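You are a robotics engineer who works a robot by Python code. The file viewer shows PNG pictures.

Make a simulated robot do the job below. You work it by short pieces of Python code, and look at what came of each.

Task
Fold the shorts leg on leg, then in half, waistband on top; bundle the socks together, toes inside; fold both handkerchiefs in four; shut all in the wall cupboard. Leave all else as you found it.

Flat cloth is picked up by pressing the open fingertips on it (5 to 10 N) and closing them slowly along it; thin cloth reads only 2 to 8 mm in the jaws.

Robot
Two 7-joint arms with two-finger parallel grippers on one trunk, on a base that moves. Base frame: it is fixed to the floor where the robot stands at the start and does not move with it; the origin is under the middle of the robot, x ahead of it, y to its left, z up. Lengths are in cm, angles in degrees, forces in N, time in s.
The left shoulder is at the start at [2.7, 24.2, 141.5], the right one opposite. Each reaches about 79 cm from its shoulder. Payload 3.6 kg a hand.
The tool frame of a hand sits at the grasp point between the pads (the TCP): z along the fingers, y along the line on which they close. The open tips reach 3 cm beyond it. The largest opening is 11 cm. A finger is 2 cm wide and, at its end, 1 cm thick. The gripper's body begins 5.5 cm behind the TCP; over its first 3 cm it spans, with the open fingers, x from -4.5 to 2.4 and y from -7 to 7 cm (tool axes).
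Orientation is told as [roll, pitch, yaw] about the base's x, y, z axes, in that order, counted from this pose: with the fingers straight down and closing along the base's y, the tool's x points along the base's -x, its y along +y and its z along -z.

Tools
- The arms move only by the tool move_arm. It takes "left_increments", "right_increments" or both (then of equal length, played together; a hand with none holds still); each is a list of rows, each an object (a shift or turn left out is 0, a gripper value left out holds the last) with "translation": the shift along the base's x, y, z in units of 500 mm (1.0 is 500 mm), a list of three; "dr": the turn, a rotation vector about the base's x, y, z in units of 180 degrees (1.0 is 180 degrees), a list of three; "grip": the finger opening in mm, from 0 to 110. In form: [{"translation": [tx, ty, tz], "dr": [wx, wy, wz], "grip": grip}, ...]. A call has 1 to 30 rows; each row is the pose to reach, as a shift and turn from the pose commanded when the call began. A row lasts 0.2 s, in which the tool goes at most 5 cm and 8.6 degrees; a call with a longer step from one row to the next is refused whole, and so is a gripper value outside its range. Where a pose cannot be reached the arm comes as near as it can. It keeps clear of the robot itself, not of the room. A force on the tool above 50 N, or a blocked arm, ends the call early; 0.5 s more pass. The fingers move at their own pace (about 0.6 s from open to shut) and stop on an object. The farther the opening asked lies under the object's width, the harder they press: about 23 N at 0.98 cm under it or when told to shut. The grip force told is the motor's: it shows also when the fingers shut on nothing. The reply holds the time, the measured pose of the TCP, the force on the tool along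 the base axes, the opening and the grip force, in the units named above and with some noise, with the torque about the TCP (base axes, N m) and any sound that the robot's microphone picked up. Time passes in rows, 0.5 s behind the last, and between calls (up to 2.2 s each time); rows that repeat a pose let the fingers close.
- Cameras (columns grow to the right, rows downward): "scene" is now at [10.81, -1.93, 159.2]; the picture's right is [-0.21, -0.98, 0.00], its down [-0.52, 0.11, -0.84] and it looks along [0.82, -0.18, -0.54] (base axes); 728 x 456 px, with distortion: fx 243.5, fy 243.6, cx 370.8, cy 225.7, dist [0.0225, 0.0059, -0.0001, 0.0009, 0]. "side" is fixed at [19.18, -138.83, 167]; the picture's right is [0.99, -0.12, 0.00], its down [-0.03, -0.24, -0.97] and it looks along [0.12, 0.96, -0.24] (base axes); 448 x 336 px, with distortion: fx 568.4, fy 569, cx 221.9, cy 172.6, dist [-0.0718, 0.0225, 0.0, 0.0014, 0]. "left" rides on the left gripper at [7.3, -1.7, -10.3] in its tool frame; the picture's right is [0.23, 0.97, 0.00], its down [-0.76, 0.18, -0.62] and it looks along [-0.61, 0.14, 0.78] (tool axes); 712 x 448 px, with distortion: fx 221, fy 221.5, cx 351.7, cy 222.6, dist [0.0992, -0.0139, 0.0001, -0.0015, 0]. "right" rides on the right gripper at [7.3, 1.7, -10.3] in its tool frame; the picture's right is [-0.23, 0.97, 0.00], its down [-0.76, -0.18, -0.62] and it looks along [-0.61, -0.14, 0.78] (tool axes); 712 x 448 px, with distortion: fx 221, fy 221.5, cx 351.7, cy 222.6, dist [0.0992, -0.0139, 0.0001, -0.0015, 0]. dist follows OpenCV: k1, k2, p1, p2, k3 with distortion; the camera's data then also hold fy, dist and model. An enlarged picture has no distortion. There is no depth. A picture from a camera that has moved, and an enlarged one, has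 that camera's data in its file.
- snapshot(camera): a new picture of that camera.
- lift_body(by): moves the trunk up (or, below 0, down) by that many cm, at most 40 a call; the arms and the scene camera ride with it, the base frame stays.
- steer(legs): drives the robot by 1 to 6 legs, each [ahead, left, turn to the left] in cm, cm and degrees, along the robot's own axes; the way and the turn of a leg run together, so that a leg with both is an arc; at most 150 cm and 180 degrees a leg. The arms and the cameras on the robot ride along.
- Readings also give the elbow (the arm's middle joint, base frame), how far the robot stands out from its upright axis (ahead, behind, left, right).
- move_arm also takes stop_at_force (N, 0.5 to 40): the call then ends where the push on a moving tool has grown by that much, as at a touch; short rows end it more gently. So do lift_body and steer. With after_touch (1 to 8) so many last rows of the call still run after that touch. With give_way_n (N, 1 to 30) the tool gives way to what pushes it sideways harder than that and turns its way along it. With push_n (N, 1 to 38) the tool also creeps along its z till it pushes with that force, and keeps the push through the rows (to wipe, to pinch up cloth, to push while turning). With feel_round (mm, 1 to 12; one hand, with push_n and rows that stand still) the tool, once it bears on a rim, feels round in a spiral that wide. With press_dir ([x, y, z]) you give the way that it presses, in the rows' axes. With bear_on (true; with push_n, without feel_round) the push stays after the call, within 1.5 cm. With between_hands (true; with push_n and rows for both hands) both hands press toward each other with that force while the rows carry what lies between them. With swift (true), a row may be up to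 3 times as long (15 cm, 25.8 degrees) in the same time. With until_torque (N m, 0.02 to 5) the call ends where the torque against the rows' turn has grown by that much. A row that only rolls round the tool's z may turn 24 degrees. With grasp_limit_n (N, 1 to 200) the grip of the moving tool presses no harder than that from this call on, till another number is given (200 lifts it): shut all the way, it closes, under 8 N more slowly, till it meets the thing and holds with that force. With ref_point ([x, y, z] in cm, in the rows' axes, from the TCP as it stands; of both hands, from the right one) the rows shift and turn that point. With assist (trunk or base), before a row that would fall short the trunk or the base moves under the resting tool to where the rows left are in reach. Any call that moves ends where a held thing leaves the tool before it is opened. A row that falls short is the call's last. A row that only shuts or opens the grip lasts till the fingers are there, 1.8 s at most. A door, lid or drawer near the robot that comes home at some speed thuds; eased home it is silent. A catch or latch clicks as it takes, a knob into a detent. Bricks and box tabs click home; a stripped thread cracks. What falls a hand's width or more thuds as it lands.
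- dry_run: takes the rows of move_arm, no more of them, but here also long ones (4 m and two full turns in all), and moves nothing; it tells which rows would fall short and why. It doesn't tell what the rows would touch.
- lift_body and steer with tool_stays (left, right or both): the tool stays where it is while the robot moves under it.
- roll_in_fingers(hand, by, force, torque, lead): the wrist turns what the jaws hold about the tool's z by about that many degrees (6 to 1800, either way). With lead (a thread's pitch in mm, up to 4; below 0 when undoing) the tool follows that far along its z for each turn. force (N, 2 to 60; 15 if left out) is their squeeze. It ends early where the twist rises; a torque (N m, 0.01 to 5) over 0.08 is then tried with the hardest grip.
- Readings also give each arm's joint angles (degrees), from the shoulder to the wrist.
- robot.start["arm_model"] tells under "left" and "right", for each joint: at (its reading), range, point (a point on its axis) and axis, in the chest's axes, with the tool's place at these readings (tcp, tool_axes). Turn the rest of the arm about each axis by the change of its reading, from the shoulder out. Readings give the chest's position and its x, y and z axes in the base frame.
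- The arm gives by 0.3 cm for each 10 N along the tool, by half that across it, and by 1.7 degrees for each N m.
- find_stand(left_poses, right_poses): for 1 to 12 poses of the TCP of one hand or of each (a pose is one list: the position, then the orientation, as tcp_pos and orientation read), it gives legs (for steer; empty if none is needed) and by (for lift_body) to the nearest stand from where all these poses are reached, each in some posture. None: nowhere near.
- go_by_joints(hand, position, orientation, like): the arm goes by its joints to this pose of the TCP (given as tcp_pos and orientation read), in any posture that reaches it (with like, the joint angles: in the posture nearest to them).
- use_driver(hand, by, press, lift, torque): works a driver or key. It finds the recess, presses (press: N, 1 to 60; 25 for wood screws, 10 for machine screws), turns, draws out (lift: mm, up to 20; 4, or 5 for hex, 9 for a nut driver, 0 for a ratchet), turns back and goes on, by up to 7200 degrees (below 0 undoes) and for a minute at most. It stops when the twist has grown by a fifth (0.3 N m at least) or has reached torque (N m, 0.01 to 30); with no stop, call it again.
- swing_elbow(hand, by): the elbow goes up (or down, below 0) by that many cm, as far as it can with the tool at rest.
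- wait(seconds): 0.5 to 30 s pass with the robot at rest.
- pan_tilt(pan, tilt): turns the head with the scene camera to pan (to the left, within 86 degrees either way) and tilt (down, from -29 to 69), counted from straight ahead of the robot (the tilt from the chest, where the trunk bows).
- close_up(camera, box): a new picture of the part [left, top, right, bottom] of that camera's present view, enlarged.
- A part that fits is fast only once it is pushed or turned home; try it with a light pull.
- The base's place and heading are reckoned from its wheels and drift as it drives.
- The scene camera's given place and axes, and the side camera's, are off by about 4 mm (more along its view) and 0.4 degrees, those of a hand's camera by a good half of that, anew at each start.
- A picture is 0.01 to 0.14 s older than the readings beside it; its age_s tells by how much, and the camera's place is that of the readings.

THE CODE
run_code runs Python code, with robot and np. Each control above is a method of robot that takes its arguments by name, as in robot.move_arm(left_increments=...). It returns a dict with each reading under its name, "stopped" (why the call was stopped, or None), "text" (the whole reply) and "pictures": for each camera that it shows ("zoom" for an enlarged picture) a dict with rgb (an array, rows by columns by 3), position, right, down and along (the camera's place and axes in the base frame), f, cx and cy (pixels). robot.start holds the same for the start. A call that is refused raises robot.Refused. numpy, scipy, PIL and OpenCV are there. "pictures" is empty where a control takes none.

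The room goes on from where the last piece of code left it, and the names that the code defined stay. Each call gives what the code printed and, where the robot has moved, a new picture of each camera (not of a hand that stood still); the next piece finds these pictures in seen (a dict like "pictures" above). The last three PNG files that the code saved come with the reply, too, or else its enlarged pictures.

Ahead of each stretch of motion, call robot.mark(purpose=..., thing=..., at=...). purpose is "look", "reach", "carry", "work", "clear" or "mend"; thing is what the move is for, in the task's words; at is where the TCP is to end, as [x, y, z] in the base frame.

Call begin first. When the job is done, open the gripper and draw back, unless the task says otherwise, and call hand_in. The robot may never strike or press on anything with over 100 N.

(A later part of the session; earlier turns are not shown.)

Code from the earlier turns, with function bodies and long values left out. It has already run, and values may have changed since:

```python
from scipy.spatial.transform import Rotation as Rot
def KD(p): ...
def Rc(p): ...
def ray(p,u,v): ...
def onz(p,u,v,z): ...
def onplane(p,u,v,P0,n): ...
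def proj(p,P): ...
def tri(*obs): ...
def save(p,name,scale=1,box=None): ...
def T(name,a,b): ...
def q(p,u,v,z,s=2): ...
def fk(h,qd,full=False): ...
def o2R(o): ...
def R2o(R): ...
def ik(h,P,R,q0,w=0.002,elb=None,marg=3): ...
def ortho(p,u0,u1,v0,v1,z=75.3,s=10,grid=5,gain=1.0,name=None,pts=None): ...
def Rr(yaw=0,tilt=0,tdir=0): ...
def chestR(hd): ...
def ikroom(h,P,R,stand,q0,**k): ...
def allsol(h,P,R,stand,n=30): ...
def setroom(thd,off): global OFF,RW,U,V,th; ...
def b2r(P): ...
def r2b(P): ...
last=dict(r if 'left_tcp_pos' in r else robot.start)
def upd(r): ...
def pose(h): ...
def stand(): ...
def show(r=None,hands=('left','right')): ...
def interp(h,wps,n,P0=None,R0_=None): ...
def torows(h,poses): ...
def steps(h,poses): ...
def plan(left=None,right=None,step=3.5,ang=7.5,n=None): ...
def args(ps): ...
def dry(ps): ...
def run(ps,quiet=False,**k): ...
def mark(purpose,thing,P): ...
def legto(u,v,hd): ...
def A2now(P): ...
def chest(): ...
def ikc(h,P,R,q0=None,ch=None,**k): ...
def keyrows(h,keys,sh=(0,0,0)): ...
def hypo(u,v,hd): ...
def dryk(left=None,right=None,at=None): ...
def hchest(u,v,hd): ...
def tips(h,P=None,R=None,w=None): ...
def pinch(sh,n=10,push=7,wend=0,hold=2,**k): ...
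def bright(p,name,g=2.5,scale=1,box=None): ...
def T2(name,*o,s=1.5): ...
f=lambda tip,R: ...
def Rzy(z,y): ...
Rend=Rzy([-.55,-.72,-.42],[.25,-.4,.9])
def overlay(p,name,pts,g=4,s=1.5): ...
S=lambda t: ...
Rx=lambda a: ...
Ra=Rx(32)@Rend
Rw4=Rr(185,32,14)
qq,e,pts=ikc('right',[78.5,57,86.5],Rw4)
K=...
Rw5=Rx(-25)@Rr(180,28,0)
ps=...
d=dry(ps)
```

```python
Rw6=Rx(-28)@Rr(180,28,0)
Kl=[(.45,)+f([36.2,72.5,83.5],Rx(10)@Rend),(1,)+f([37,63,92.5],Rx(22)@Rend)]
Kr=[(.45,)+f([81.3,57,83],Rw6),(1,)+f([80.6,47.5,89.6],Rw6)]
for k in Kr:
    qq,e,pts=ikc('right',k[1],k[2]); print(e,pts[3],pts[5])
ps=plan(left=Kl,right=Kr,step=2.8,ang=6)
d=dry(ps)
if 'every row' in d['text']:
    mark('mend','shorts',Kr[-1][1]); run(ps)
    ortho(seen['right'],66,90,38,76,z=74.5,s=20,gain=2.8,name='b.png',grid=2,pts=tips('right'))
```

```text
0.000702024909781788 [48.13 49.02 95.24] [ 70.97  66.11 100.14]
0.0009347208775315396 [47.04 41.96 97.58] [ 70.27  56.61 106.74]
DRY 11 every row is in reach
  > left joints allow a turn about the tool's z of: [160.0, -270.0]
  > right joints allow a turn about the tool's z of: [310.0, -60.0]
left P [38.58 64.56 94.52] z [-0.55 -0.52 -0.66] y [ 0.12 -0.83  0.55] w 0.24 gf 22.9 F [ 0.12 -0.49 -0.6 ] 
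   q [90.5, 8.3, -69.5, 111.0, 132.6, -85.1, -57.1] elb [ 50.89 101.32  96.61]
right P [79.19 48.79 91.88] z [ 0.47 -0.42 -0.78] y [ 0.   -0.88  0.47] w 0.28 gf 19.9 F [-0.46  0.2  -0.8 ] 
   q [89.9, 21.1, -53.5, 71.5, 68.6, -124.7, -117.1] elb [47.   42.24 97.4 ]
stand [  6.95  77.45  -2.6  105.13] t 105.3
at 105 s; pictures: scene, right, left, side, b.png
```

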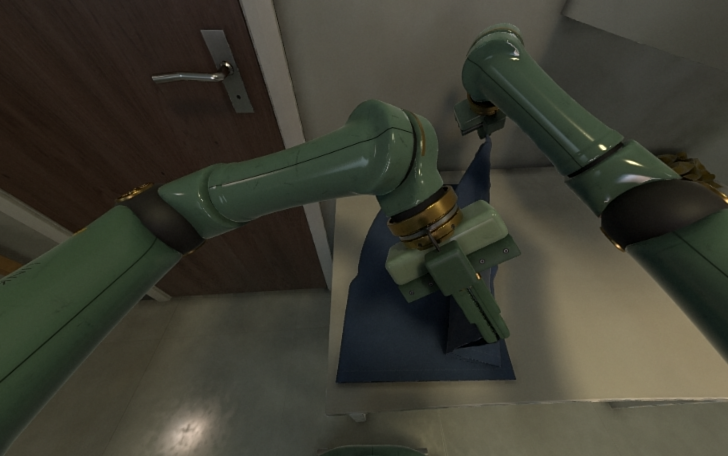

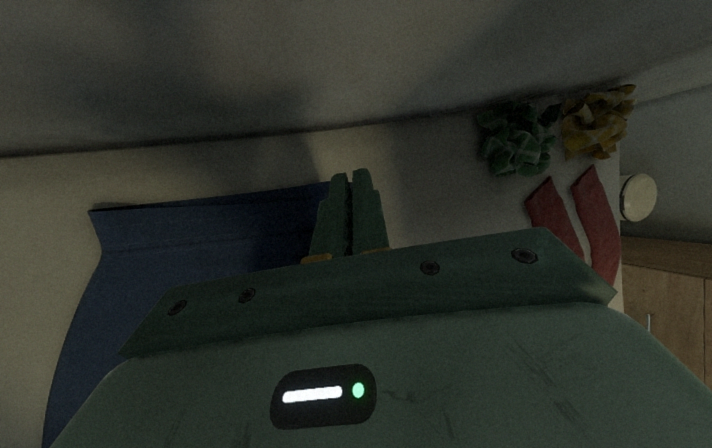

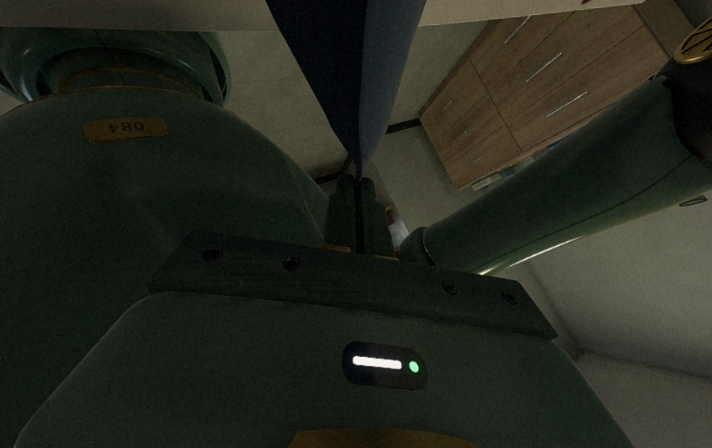

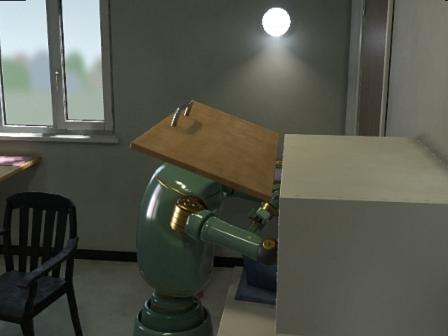

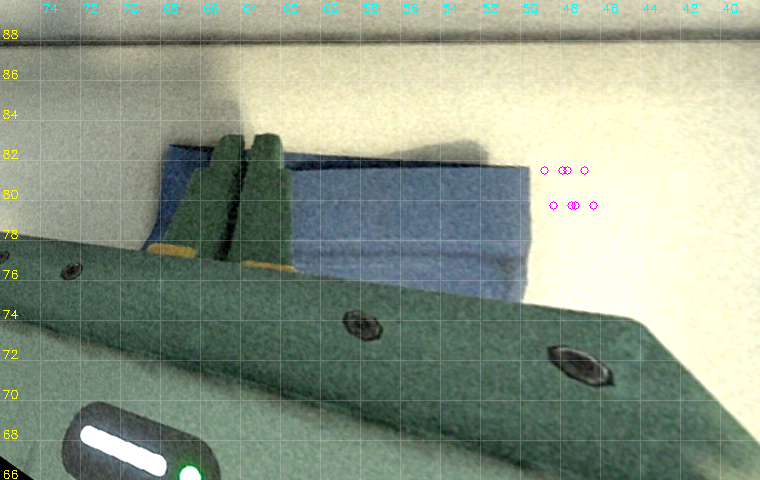

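```python
def snap(c): return robot.snapshot(camera=c)['pictures'][c]
Kl=[(.45,)+f([36.3,71.5,84.5],Rx(11)@Rend),(1,)+f([35.9,80.8,76.8],Rend)]
Kr=[(.45,)+f([80.9,55.5,82.8],Rw6),(1,)+f([81.4,64.8,76.2],Rw6)]
ps=plan(left=Kl,right=Kr,step=2.5,ang=6)
d=dry(ps)
if 'every row' in d['text']:
    mark('mend','shorts',Kr[-1][1]); run(ps)
    ortho(snap('right'),66,90,40,76,z=74.5,s=20,gain=2.8,name='b.png',grid=2,pts=tips('right'))
    z=robot.close_up(camera='scene', box=[280,150,580,420])['pictures']['zoom']; bright(z,'c.png',2.5,1.6)
```

```text
DRY 12 every row is in reach
  > left joints allow a turn about the tool's z of: [110.0, -330.0]
  > right joints allow a turn about the tool's z of: [310.0, -60.0]
left P [37.57 82.97 77.99] z [-0.56 -0.72 -0.42] y [ 0.13 -0.57  0.81] w 0.24 gf 22.9 F [ 0.77 -1.05  0.1 ] 
   q [45.2, 47.4, -56.5, 123.8, 132.6, -81.3, -112.5] elb [ 33.76 121.66  85.11]
right P [79.96 66.   78.66] z [ 0.47 -0.41 -0.78] y [ 0.   -0.88  0.47] w 0.28 gf 20.1 F [ 0.07  0.12 -0.5 ] 
   q [85.8, -5.0, -66.1, 44.0, 51.5, -104.5, -112.2] elb [47.72 56.61 94.52]
stand [  6.96  77.44  -2.6  105.14] t 109.4
at 110 s; pictures: scene, right, left, side, b.png, c.png
```

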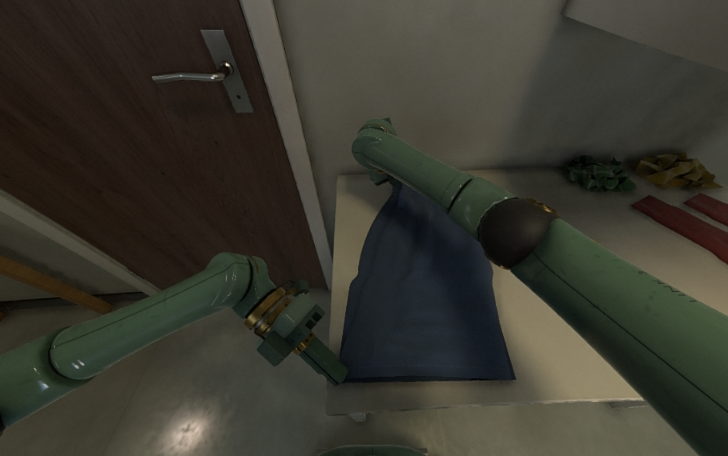

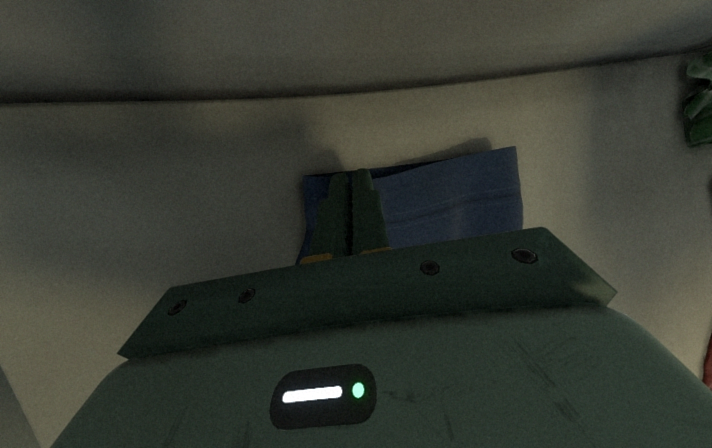

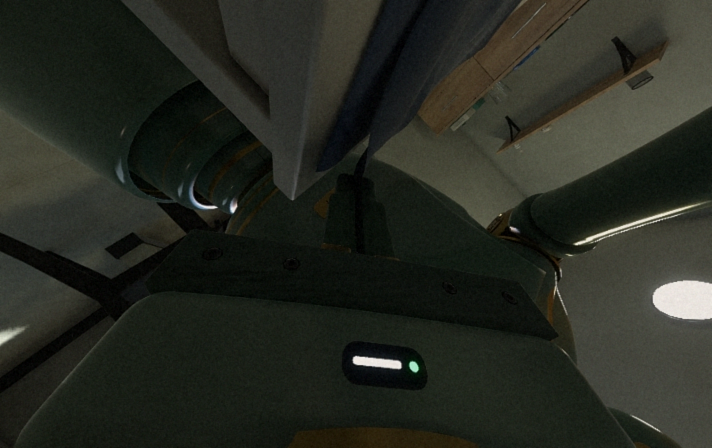

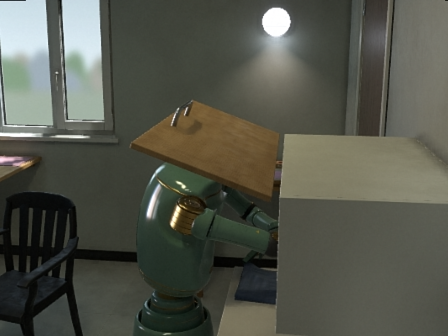

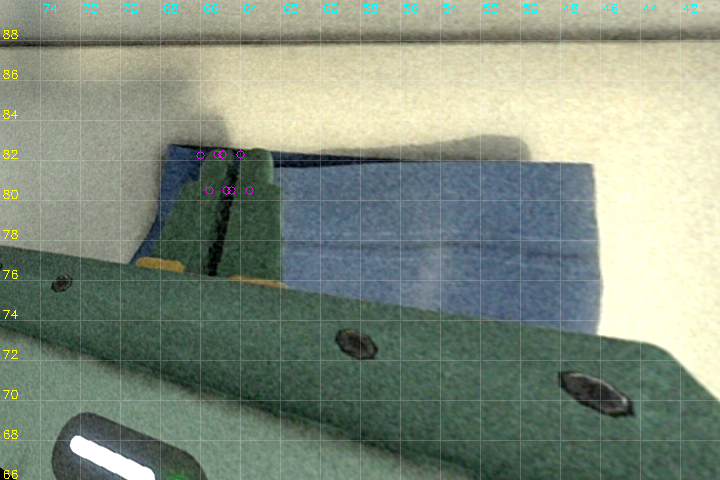

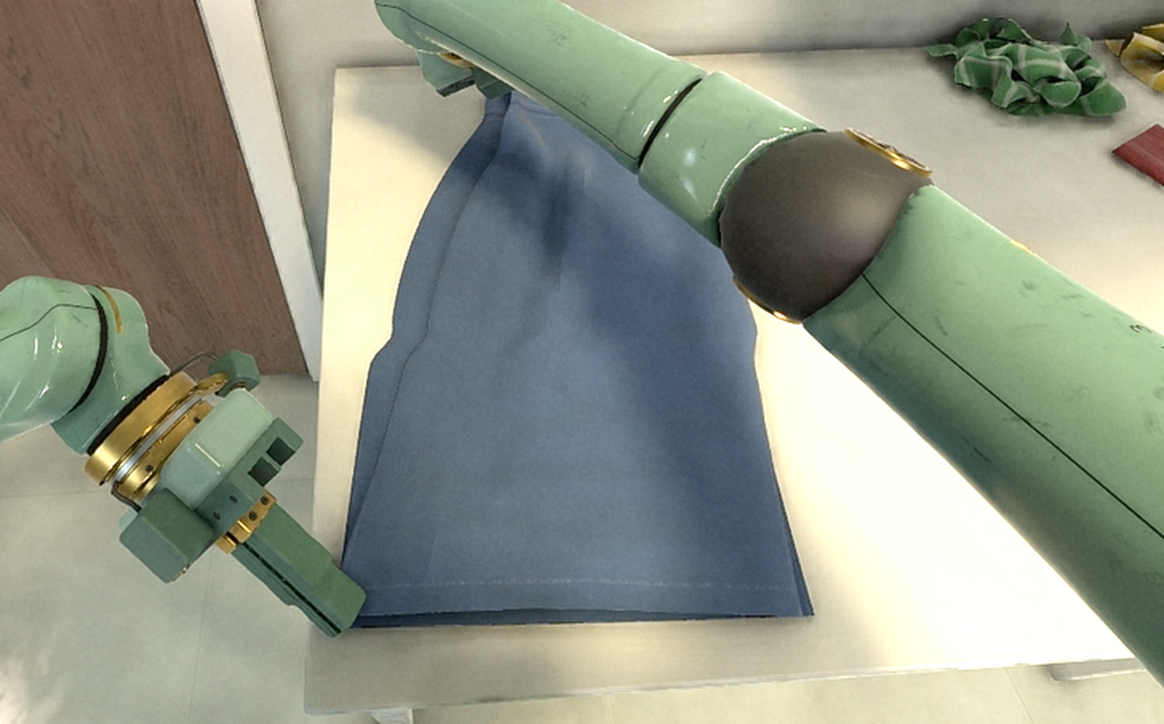

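```python
PL,RL=pose('left');PR,RR=pose('right')
RL2=Rx(-6)@Rr(180,20,0); RR2=Rx(6)@Rr(180,20,0)
mark('clear','shorts',PR+[0,1.2,0])
run(plan(right=[(1,PR+[0,1.2,-.3],RR)],left=[(1,PL+[-.2,0,0],RL)],n=2),quiet=True)
PR,RR=pose('right')
ps=plan(left=[(.12,PL,RL,14),(.3,PL-5*RL[:,2]+[0,0,1],RL,20),(.65,[53,90,87],Rr(-130,30,-70),35),(1,[70,89,85],RL2,42)],
        right=[(.12,PR+[0,1,0],RR,28),(.35,PR+[-1.5,4,4],RR,42),(1,[70,69,85],RR2,42)],ang=8.2)
d=dry(ps)
if 'every row' in d['text']:
    mark('reach','shorts',[70,69,85]); run(ps)
    z=robot.close_up(camera='scene', box=[280,150,580,420])['pictures']['zoom']; bright(z,'c.png',2.5,1.6)
    ortho(snap('right'),60,90,40,80,z=74.5,s=20,gain=2.8,name='b.png',grid=2)
```

```text
DRY 29 every row is in reach
  > left joints allow a turn about the tool's z of: [80.0, -250.0]
  > right joints allow a turn about the tool's z of: [280.0, -80.0]
left P [69.97 89.05 84.94] z [ 0.34 -0.1  -0.93] y [ 0.   -0.99  0.1 ] w 4.17 gf 0.0 F [ 0.51  0.02 -0.4 ] 
   q [87.0, 32.6, -65.6, 97.5, 94.8, -109.5, -83.7] elb [ 47.68 114.31  96.11]
right P [70.01 69.06 85.05] z [ 0.34  0.1  -0.93] y [ 0.   -0.99 -0.1 ] w 4.3 gf 0.1 F [-0.07  0.7  -0.4 ] 
   q [73.9, 8.0, -43.6, 87.5, 84.0, -131.4, -85.7] elb [45.43 49.06 89.2 ]
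stand [  6.95  77.45  -2.6  105.09] t 116.6
at 117 s; pictures: scene, right, left, side, c.png, b.png
```

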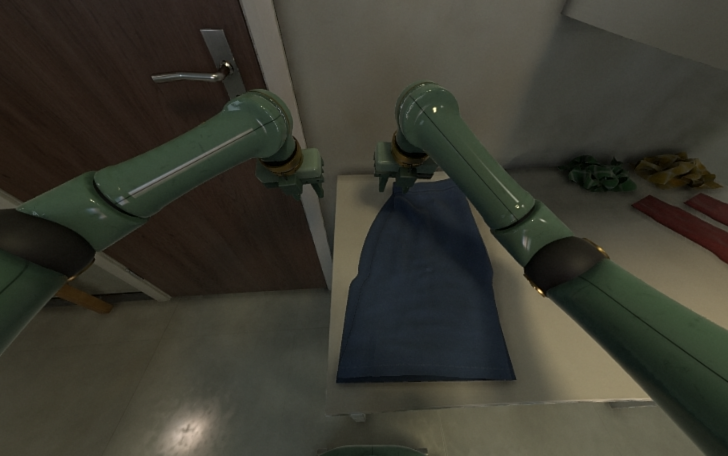

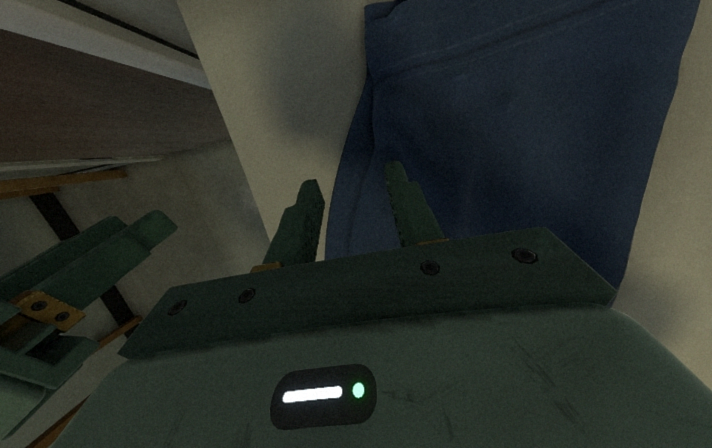

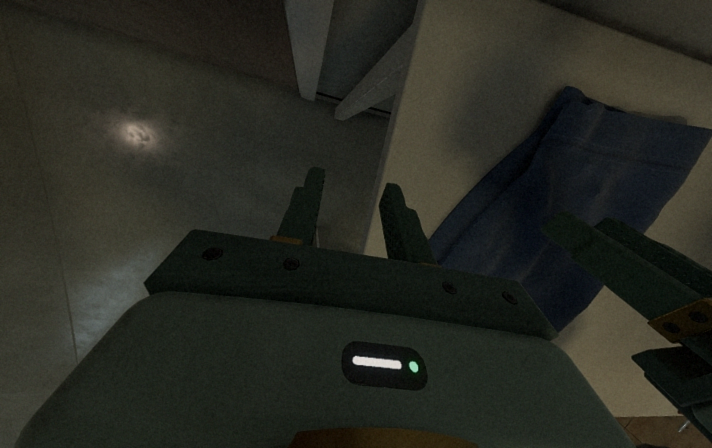

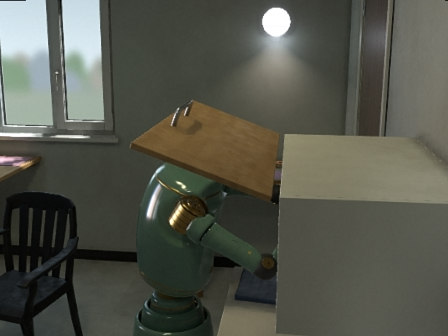

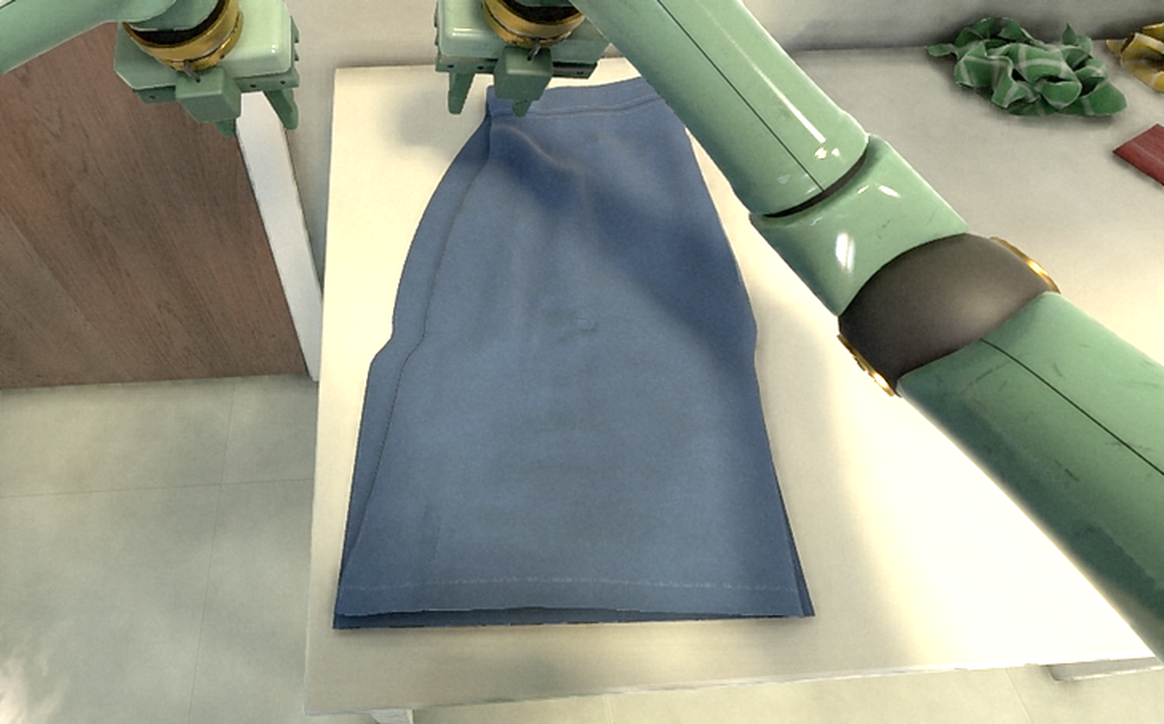

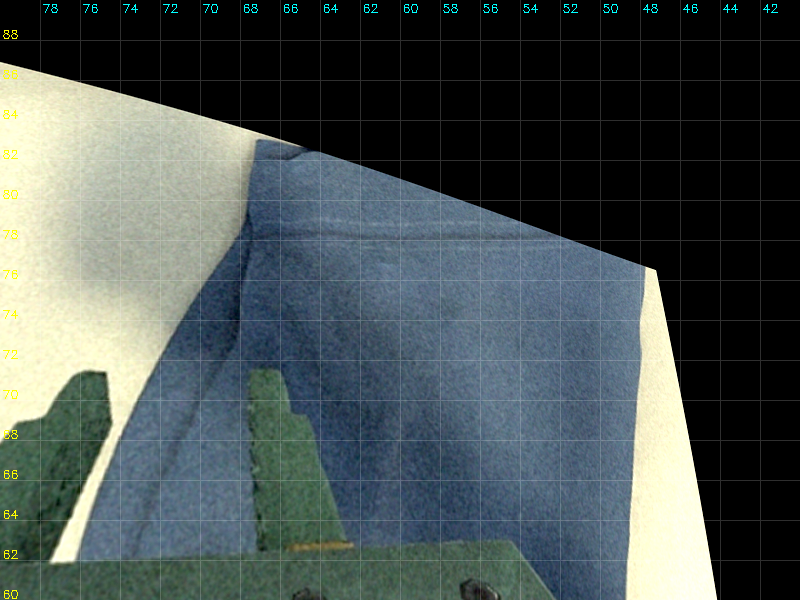

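```python
mark('reach','shorts',[79.5,48.5,79.5])
r=upd(robot.steer(legs=[legto(9,56.5,0)])); show(r)
ps=plan(left=[(1,[79.5,67.2,80],RL2,48)],right=[(1,[79.5,49,80],RR2,48)],step=3)
d=dry(ps)
if 'every row' in d['text']:
    run(ps)
    ortho(snap('right'),70,89,40,60,z=74.5,s=30,gain=3,name='b.png',grid=2,pts=tips('right'))
    ortho(snap('left'),70,89,56,76,z=74.5,s=30,gain=3,name='a.png',grid=2,pts=tips('left'))
```

```text
left P [71.23 70.83 84.93] z [ 0.35 -0.08 -0.93] y [ 0.05 -0.99  0.1 ] w 4.17 gf 0.2 F [ 0.14 -0.17  0.  ] 
   q [87.0, 32.7, -65.6, 97.6, 94.7, -109.4, -83.6] elb [47.78 95.11 96.11]
right P [72.23 50.87 85.03] z [ 0.34  0.11 -0.93] y [ 0.05 -0.99 -0.1 ] w 4.3 gf 0.1 F [-0.41  0.   -0.2 ] 
   q [74.0, 7.9, -43.6, 87.5, 84.0, -131.4, -85.8] elb [48.67 29.79 89.19]
stand [  8.8   56.17  -0.2  105.07] t 118.5
DRY 4 every row is in reach
  > left joints allow a turn about the tool's z of: [60.0, -280.0]
  > right joints allow a turn about the tool's z of: [300.0, -60.0]
left P [79.41 67.26 79.96] z [ 0.34 -0.1  -0.93] y [-0.   -0.99  0.1 ] w 4.76 gf 0.0 F [-0.14  0.17  0.1 ] 
   q [85.9, 16.9, -64.2, 67.6, 82.9, -96.5, -105.8] elb [50.35 87.08 94.6 ]
right P [79.51 49.04 80.04] z [ 0.34  0.09 -0.93] y [ 0.   -0.99 -0.1 ] w 4.79 gf 0.0 F [-0.22  0.05 -0.2 ] 
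   q [77.1, 4.3, -43.1, 63.4, 67.9, -108.3, -108.2] elb [49.54 31.73 90.78]
stand [  8.8   56.16  -0.2  105.08] t 119.8
at 120 s; pictures: scene, right, left, side, b.png, a.png
```

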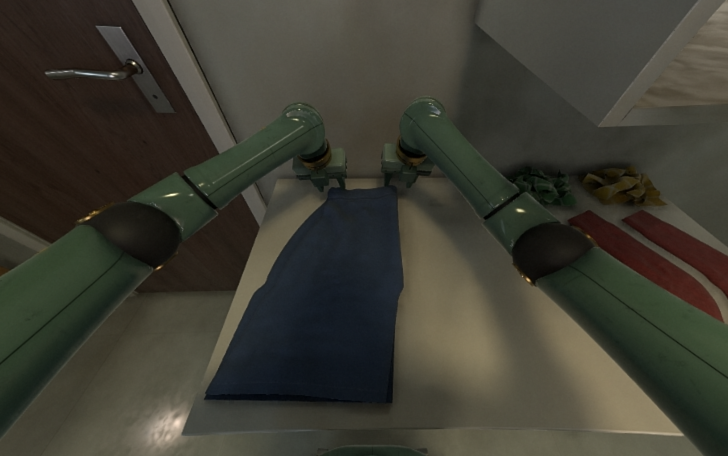

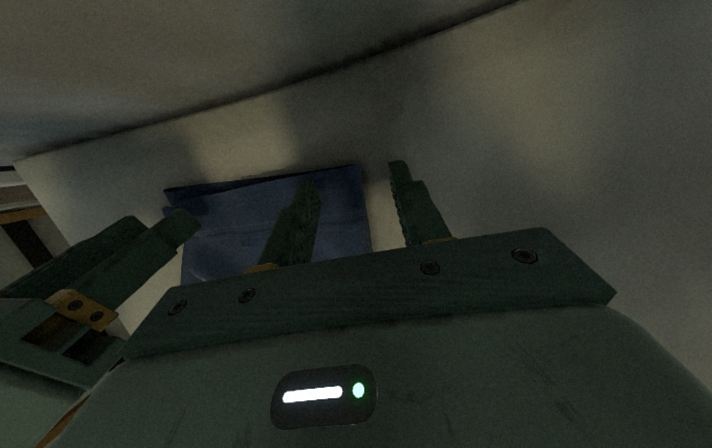

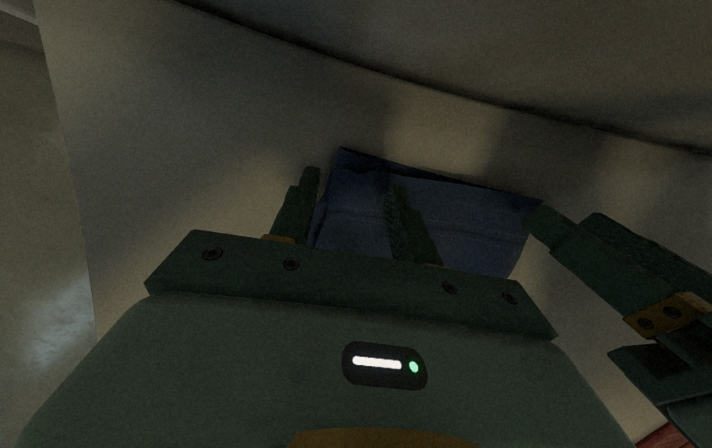

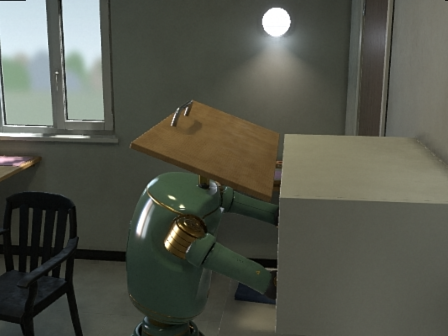

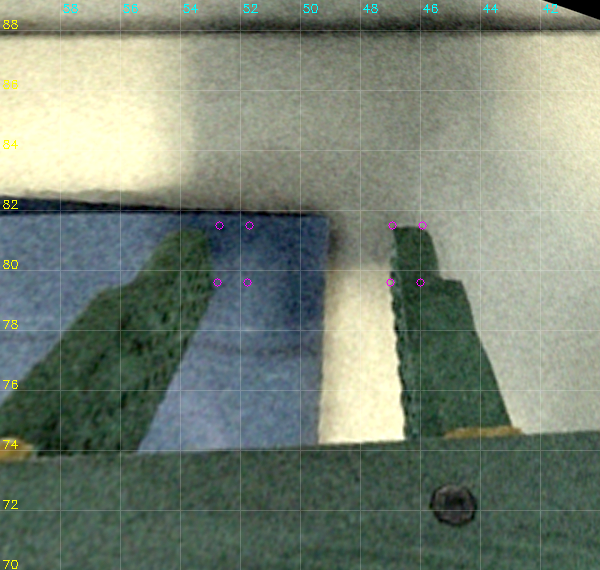

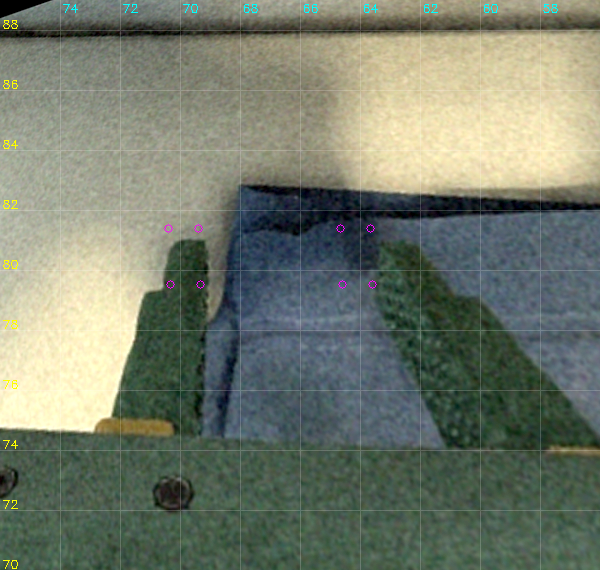

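```python
def scoop_pose(Apt,Rbase,sA,w,roll,xc=-1):
    """Apt: bottom pad edge of the resting finger; sA: its side (+1/-1 along tool y); roll lowers the other finger"""
    yb=Rbase[:,1]; ax=np.cross(-sA*yb,[0,0,-1.]); ax/=np.linalg.norm(ax)
    R=Rot.from_rotvec(ax*np.radians(roll)).as_matrix()@Rbase
    return np.array(Apt,float)-R@np.array([xc,sA*w/2,3.]),R
def scoop_touch(spec,over=1.2,push=7):
    W={}
    for h,(Apt,Rb,sA,w,roll,xc) in spec.items():
        P,R=scoop_pose(Apt,Rb,sA,w,roll,xc); W[h]=[(1,P+[0,0,over],R,w*10)]
    run(plan(**W,step=3),quiet=True)
    W={}
    for h,(Apt,Rb,sA,w,roll,xc) in spec.items():
        P,R=scoop_pose(Apt,Rb,sA,w,roll,xc); W[h]=[(1,P+[0,0,-.3],R)]
    upd(robot.move_arm(**args(plan(**W,n=3)),stop_at_force=3))
    r=upd(robot.move_arm(**{h+'_increments':[{}]*3 for h in spec},push_n=push,press_dir=[0,0,-1])); show(r,tuple(spec))
def scoop_close(spec,roll_end=None,n=8,push=7,slide=0):
    ps={}
    for h,(Apt,Rb,sA,w,roll,xc) in spec.items():
        P0,R0_=pose(h); A0=P0+R0_@np.array([xc,sA*w/2,3.]); out=[]
        for i in range(1,n+3):
            t=min(i/n,1); wi=w*(1-t); ro=roll+((roll_end or roll)-roll)*max(0,(t-.55)/.45)
            P,R=scoop_pose(A0,Rb,sA,max(wi,.5),ro,xc); out.append((P,R,wi*10 if wi>=1.2 else 0))
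        ps[h]=out
    return run(ps,push_n=push,press_dir=[0,0,-1])
spec={'left':([79.9,65.0,74.8],Rr(180,20,0),+1,4.5,7,-1),'right':([80.1,52.4,74.3],Rr(180,20,0),-1,4.5,7,-1)}
for h,s in spec.items():
    P,R=scoop_pose(*s); print(h,P,R[:,2],np.array(tips(h,P,R,s[3]))[[0,1,4,5]])
mark('reach','shorts',scoop_pose(*spec['left'])[0])
scoop_touch(spec)
mark('work','shorts',[79.9,65.5,77.8])
r=scoop_close(spec,roll_end=15)
zr=robot.close_up(camera='right', box=[150,90,450,260])['pictures']['zoom']; bright(zr,'a.png',4,1.5)
zl=robot.close_up(camera='left', box=[270,90,570,260])['pictures']['zoom']; bright(zl,'b.png',4,1.5)
```

```text
left [79.81 67.62 77.66] [ 0.34 -0.11 -0.93] [[79.9  65.   74.8 ]
 [79.9  64.01 74.92]
 [79.9  69.47 74.25]
 [79.9  70.46 74.13]]
right [80.01 49.78 77.16] [ 0.34  0.11 -0.93] [[80.1  47.93 73.75]
 [80.1  46.94 73.63]
 [80.1  52.4  74.3 ]
 [80.1  53.39 74.42]]
  > left joints allow a turn about the tool's z of: [60.0, -320.0]
  > right joints allow a turn about the tool's z of: [310.0, -60.0]
left P [79.83 67.6  77.67] z [ 0.34 -0.11 -0.93] y [ 0.   -0.99  0.12] w 4.44 gf 0.1 F [0.76 0.7  6.6 ] 
   q [83.8, 16.4, -64.0, 64.5, 80.4, -91.7, -109.7] elb [49.99 86.81 93.59]
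right P [79.97 49.79 76.9 ] z [ 0.35  0.12 -0.93] y [ 0.   -0.99 -0.12] w 4.44 gf 0.1 F [-0.56  0.17 10.4 ] 
   q [75.8, 3.1, -44.4, 58.3, 63.8, -99.6, -113.0] elb [49.14 32.47 90.11]
stand [  8.8   56.16  -0.2  105.14] t 122.8
  > left joints allow a turn about the tool's z of: [60.0, -290.0]
  > right joints allow a turn about the tool's z of: [310.0, -60.0]
left P [79.83 66.07 77.81] z [ 0.34 -0.25 -0.91] y [ 0.   -0.96  0.26] w 0.59 gf 16.2 F [-0.44  2.26  6.4 ] 
   q [81.8, 16.9, -60.5, 64.9, 82.5, -86.5, -112.3] elb [49.61 87.11 92.81]
right P [79.96 51.33 76.68] z [ 0.34  0.25 -0.91] y [-0.   -0.97 -0.26] w 0.35 gf 22.7 F [-0.05 -0.22  7.6 ] 
   q [74.2, 3.2, -41.7, 58.7, 66.0, -94.4, -115.1] elb [48.77 32.27 89.4 ]
stand [  8.8   56.16  -0.2  105.11] t 125.0
at 125 s; pictures: scene, right, left, side, a.png, b.png
```

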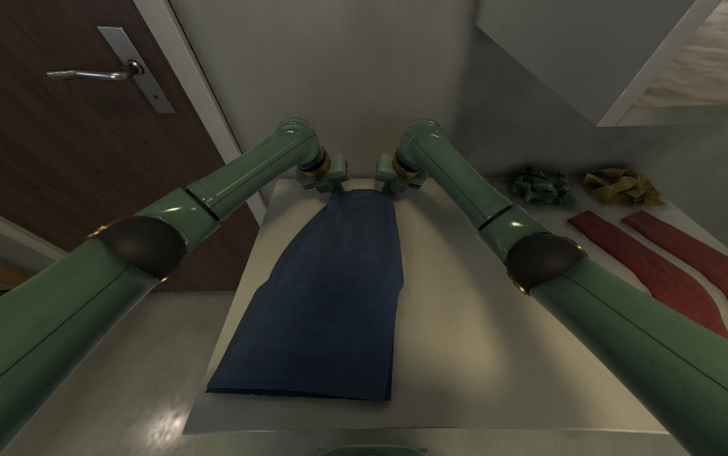

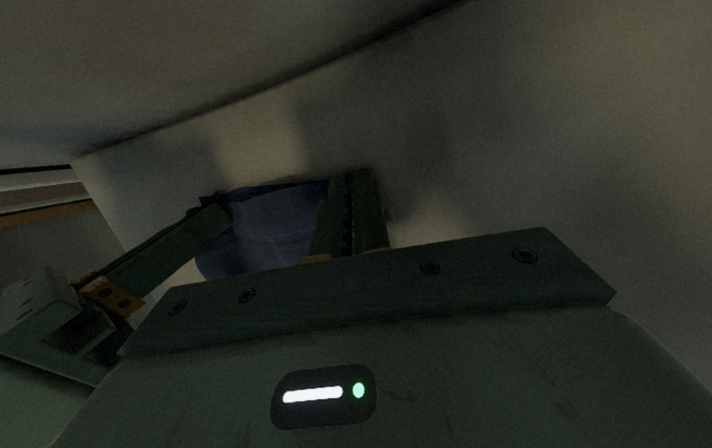

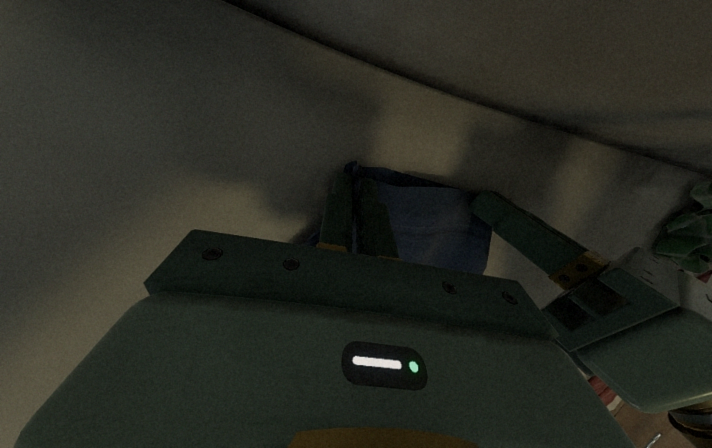

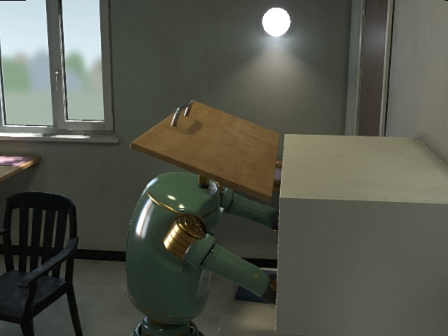

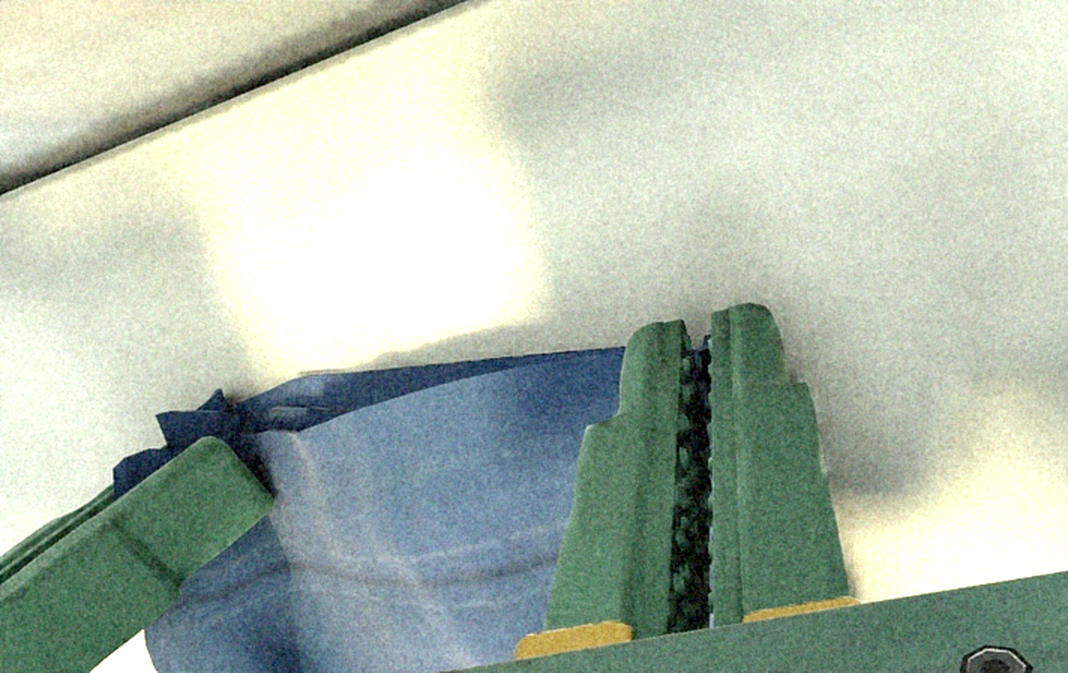

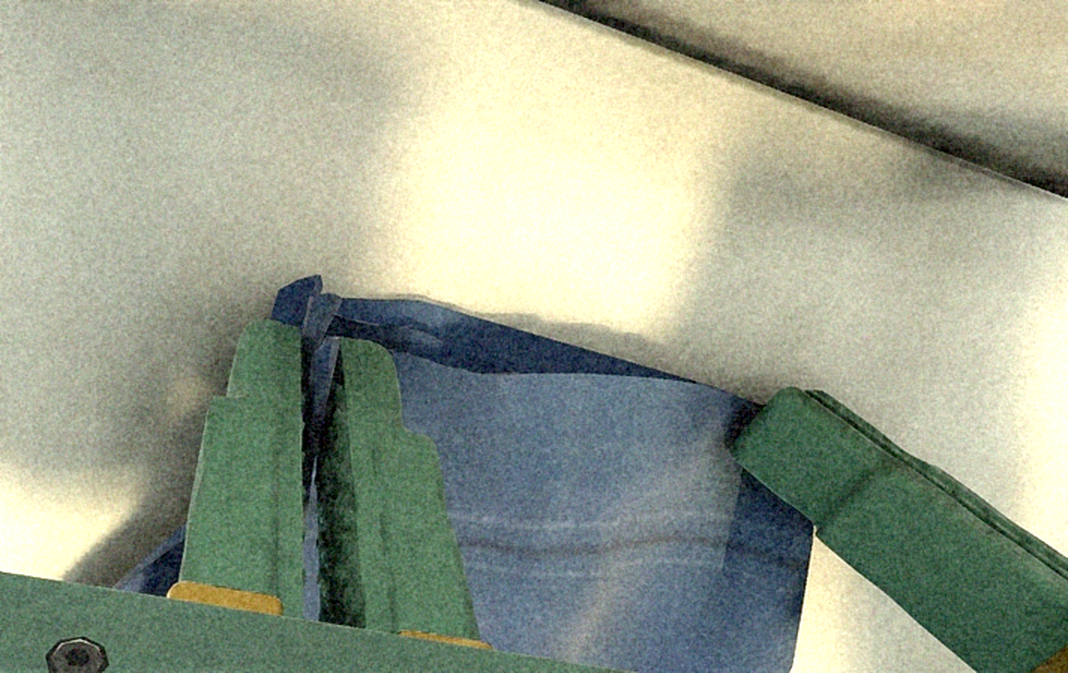

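```python
def RLt(t,ro=15): return Rx(-ro)@Rr(180,t,0)
def RRt(t,ro=15): return Rx(ro)@Rr(180,t,0)
mark('work','shorts',[73,51,84])
ps=plan(left=[(.4,[79,66.1,81],RLt(24)),(1,[73.5,66.1,84.5],RLt(36))],right=[(.4,[79.1,51.3,80],RRt(24)),(1,[73.6,51.3,84],RRt(36))],step=2,ang=5)
d=dry(ps)
if 'every row' in d['text']:
    run(ps)
    zr=robot.close_up(camera='right', box=[150,90,450,260])['pictures']['zoom']; bright(zr,'a.png',4,1.5)
    zl=robot.close_up(camera='left', box=[270,90,570,260])['pictures']['zoom']; bright(zl,'b.png',4,1.5)
    z=robot.close_up(camera='scene', box=[280,130,460,260])['pictures']['zoom']; bright(z,'c.png',3,1.5)
```

```text
DRY 7 every row is in reach
  > left joints allow a turn about the tool's z of: [90.0, -300.0]
  > right joints allow a turn about the tool's z of: [150.0, -90.0]
left P [73.49 66.12 84.05] z [ 0.59 -0.21 -0.78] y [-0.   -0.97  0.25] w 0.53 gf 15.9 F [ 0.78  0.19 -0.9 ] 
   q [78.7, 29.6, -62.5, 101.3, 69.2, -92.3, -86.0] elb [47.02 93.58 92.19]
right P [73.71 51.29 83.58] z [ 0.59  0.21 -0.78] y [-0.   -0.97 -0.26] w 0.35 gf 22.7 F [ 0.   0.  -0.4] 
   q [65.4, 12.1, -44.1, 96.8, 59.0, -106.7, -91.9] elb [45.8  27.53 85.5 ]
stand [  8.8   56.16  -0.2  105.07] t 126.9
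at 127 s; pictures: scene, right, left, side, a.png, b.png, c.png
```

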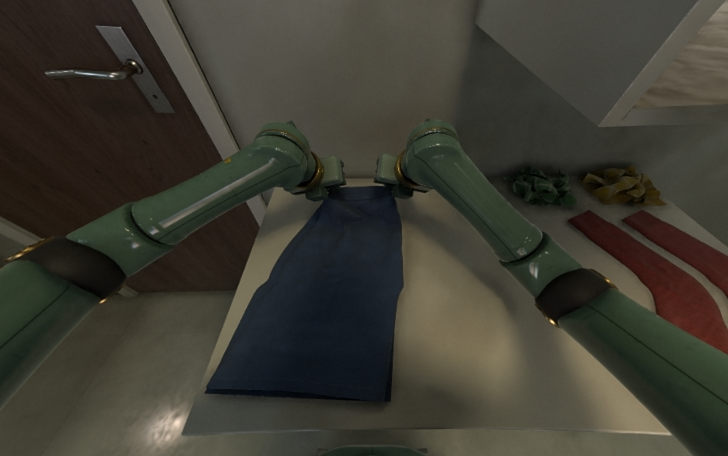

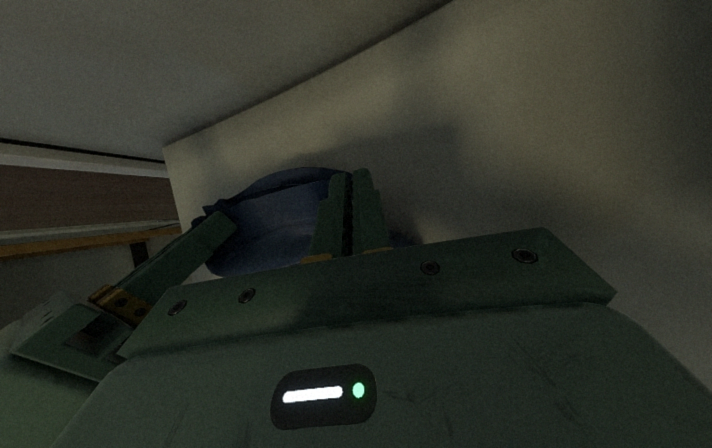

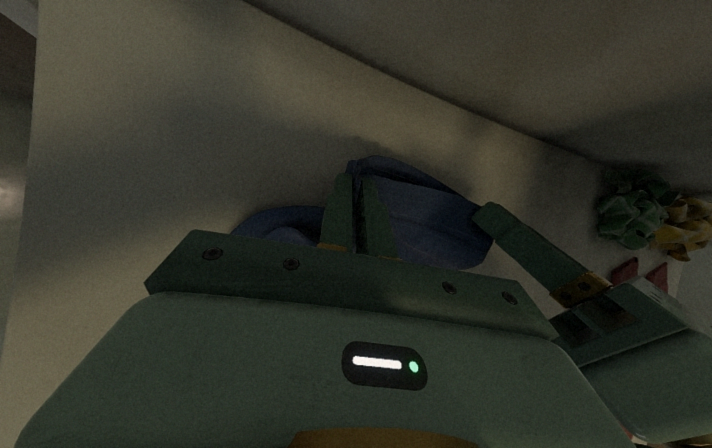

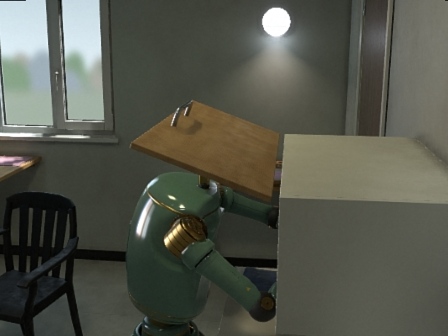

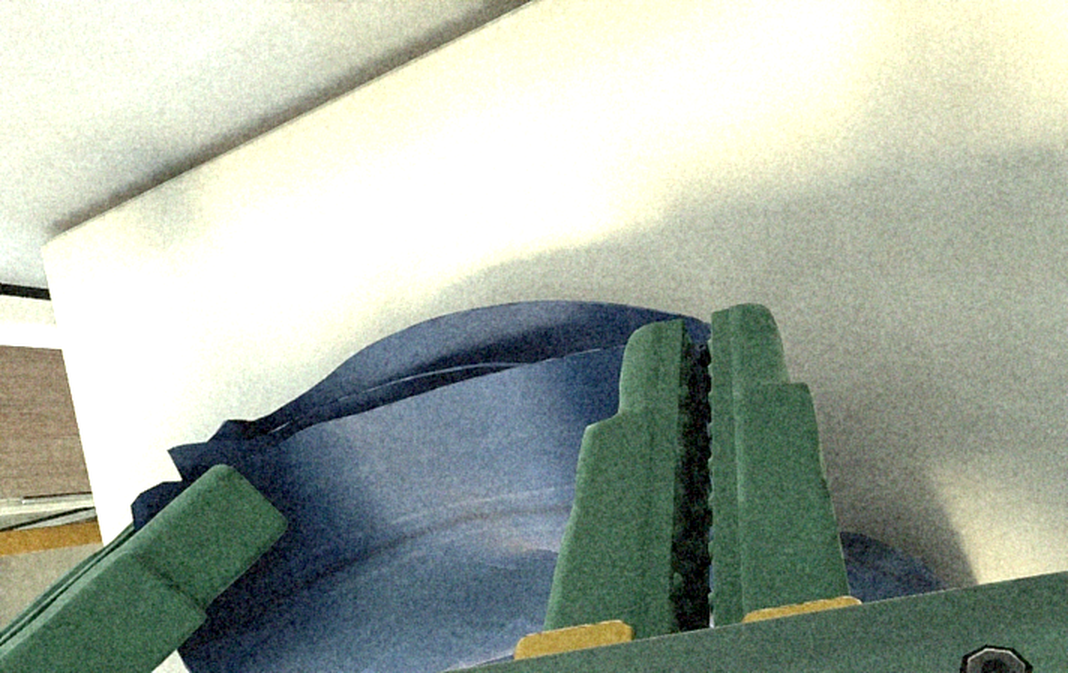

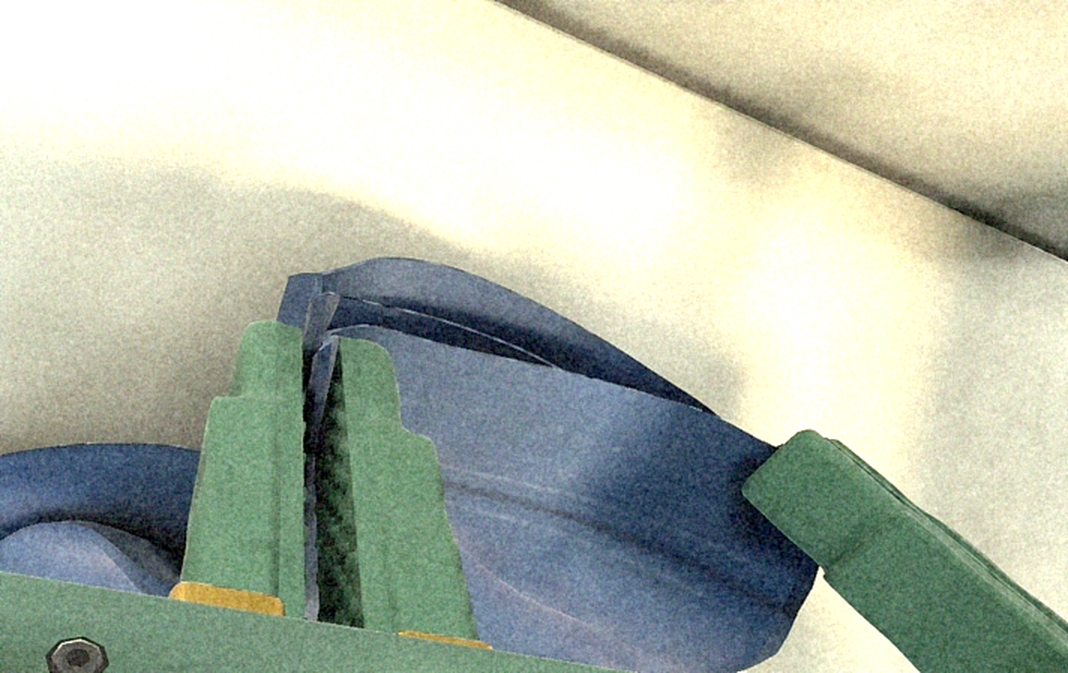

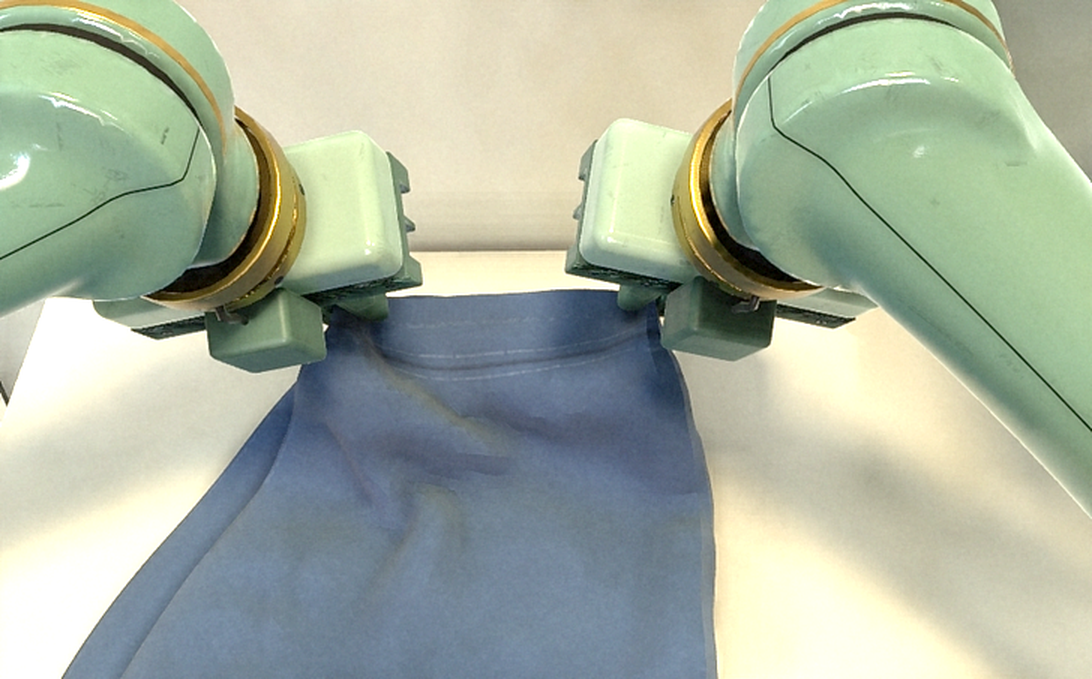

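```python
Ry=lambda a: Rot.from_rotvec(np.radians(a)*np.array([0,-1.,0])).as_matrix()   # +a tilts the fingers further toward +u
GL,GR=RLt(20),RRt(20)
def both(u,z,a,vL=65.3,vR=52.1): return f([u,vL,z],Ry(a)@GL),f([u,vR,z-.5],Ry(a)@GR)
up=[both(69,87.5,28),both(63.5,92.5,40)]
dn=[both(58,93.5,55),both(51,88,70),both(44,81.5,80),both(38.3,77.2,82)]
dryk([k[0] for k in up],[k[1] for k in up])
C2=(-15,58,0)
dryk([k[0] for k in up[1:]+dn],[k[1] for k in up[1:]+dn],C2)
for i,h in enumerate(('left','right')):
    qq=np.array(last[h+'_joint angles'])
    for k in up:
        qq,e,pts=ikc(h,*k[i],qq);print(h,np.round(k[i][0]),qq.round(),round(e,1),'elb',pts[3].round(),'wr',pts[5].round())
    for k in up[1:]+dn:
        qq,e,pts=ikc(h,*k[i],qq,hchest(*C2));print(h,np.round(k[i][0]),qq.round(),round(e,1),'elb',pts[3].round(),'wr',pts[5].round())
```

```text
None every row is in reach
(-15, 58, 0) every row is in reach
left [67. 66. 89.] [ 77.  36. -62. 124.  62. -99. -77.] 0.0 elb [45. 97. 92.] wr [ 53.  71. 102.]
left [61. 66. 94.] [  76.   38.  -63.  141.   57. -113.  -65.] 0.1 elb [45. 97. 92.] wr [ 45.  71. 103.]
left [61. 66. 94.] [  89.   22.  -64.   83.   48.  -67. -104.] 0.0 elb [26. 92. 96.] wr [ 45.  71. 103.]
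left [55. 66. 94.] [ 77.  28. -62. 103.  24. -69. -93.] 0.0 elb [23. 95. 91.] wr [37. 71. 99.]
left [48. 66. 88.] [ 61.  32. -68. 113. -14. -66. -77.] 0.0 elb [18. 97. 85.] wr [30. 71. 88.]
left [41. 66. 81.] [ 50.  34. -77. 111. -45. -71. -57.] 0.0 elb [13. 97. 82.] wr [23. 71. 78.]
left [35. 66. 77.] [ 42.  34. -82. 109. -57. -77. -49.] 0.0 elb [ 9. 98. 80.] wr [17. 71. 73.]
right [67. 51. 89.] [  61.   16.  -45.  120.   55. -115.  -86.] 0.0 elb [44. 25. 84.] wr [ 53.  47. 101.]
right [61. 51. 93.] [  57.   15.  -48.  137.   48. -126.  -80.] 0.0 elb [43. 26. 82.] wr [ 45.  47. 102.]
right [61. 51. 93.] [  77.   14.  -46.   83.   42.  -74. -114.] 0.0 elb [25. 29. 91.] wr [ 45.  47. 102.]
right [55. 51. 94.] [  65.   19.  -47.  103.   21.  -71. -108.] 0.0 elb [22. 26. 86.] wr [37. 47. 98.]
right [48. 51. 87.] [ 48.  24. -52. 112. -18. -57. -94.] 0.0 elb [14. 23. 80.] wr [30. 47. 87.]
right [41. 51. 80.] [ 37.  28. -62. 109. -55. -58. -67.] 0.0 elb [ 9. 22. 78.] wr [23. 47. 77.]
right [35. 51. 76.] [ 30.  29. -67. 108. -68. -64. -56.] 0.0 elb [ 5. 21. 77.] wr [17. 47. 72.]
at 127 s; pictures: scene, side
```

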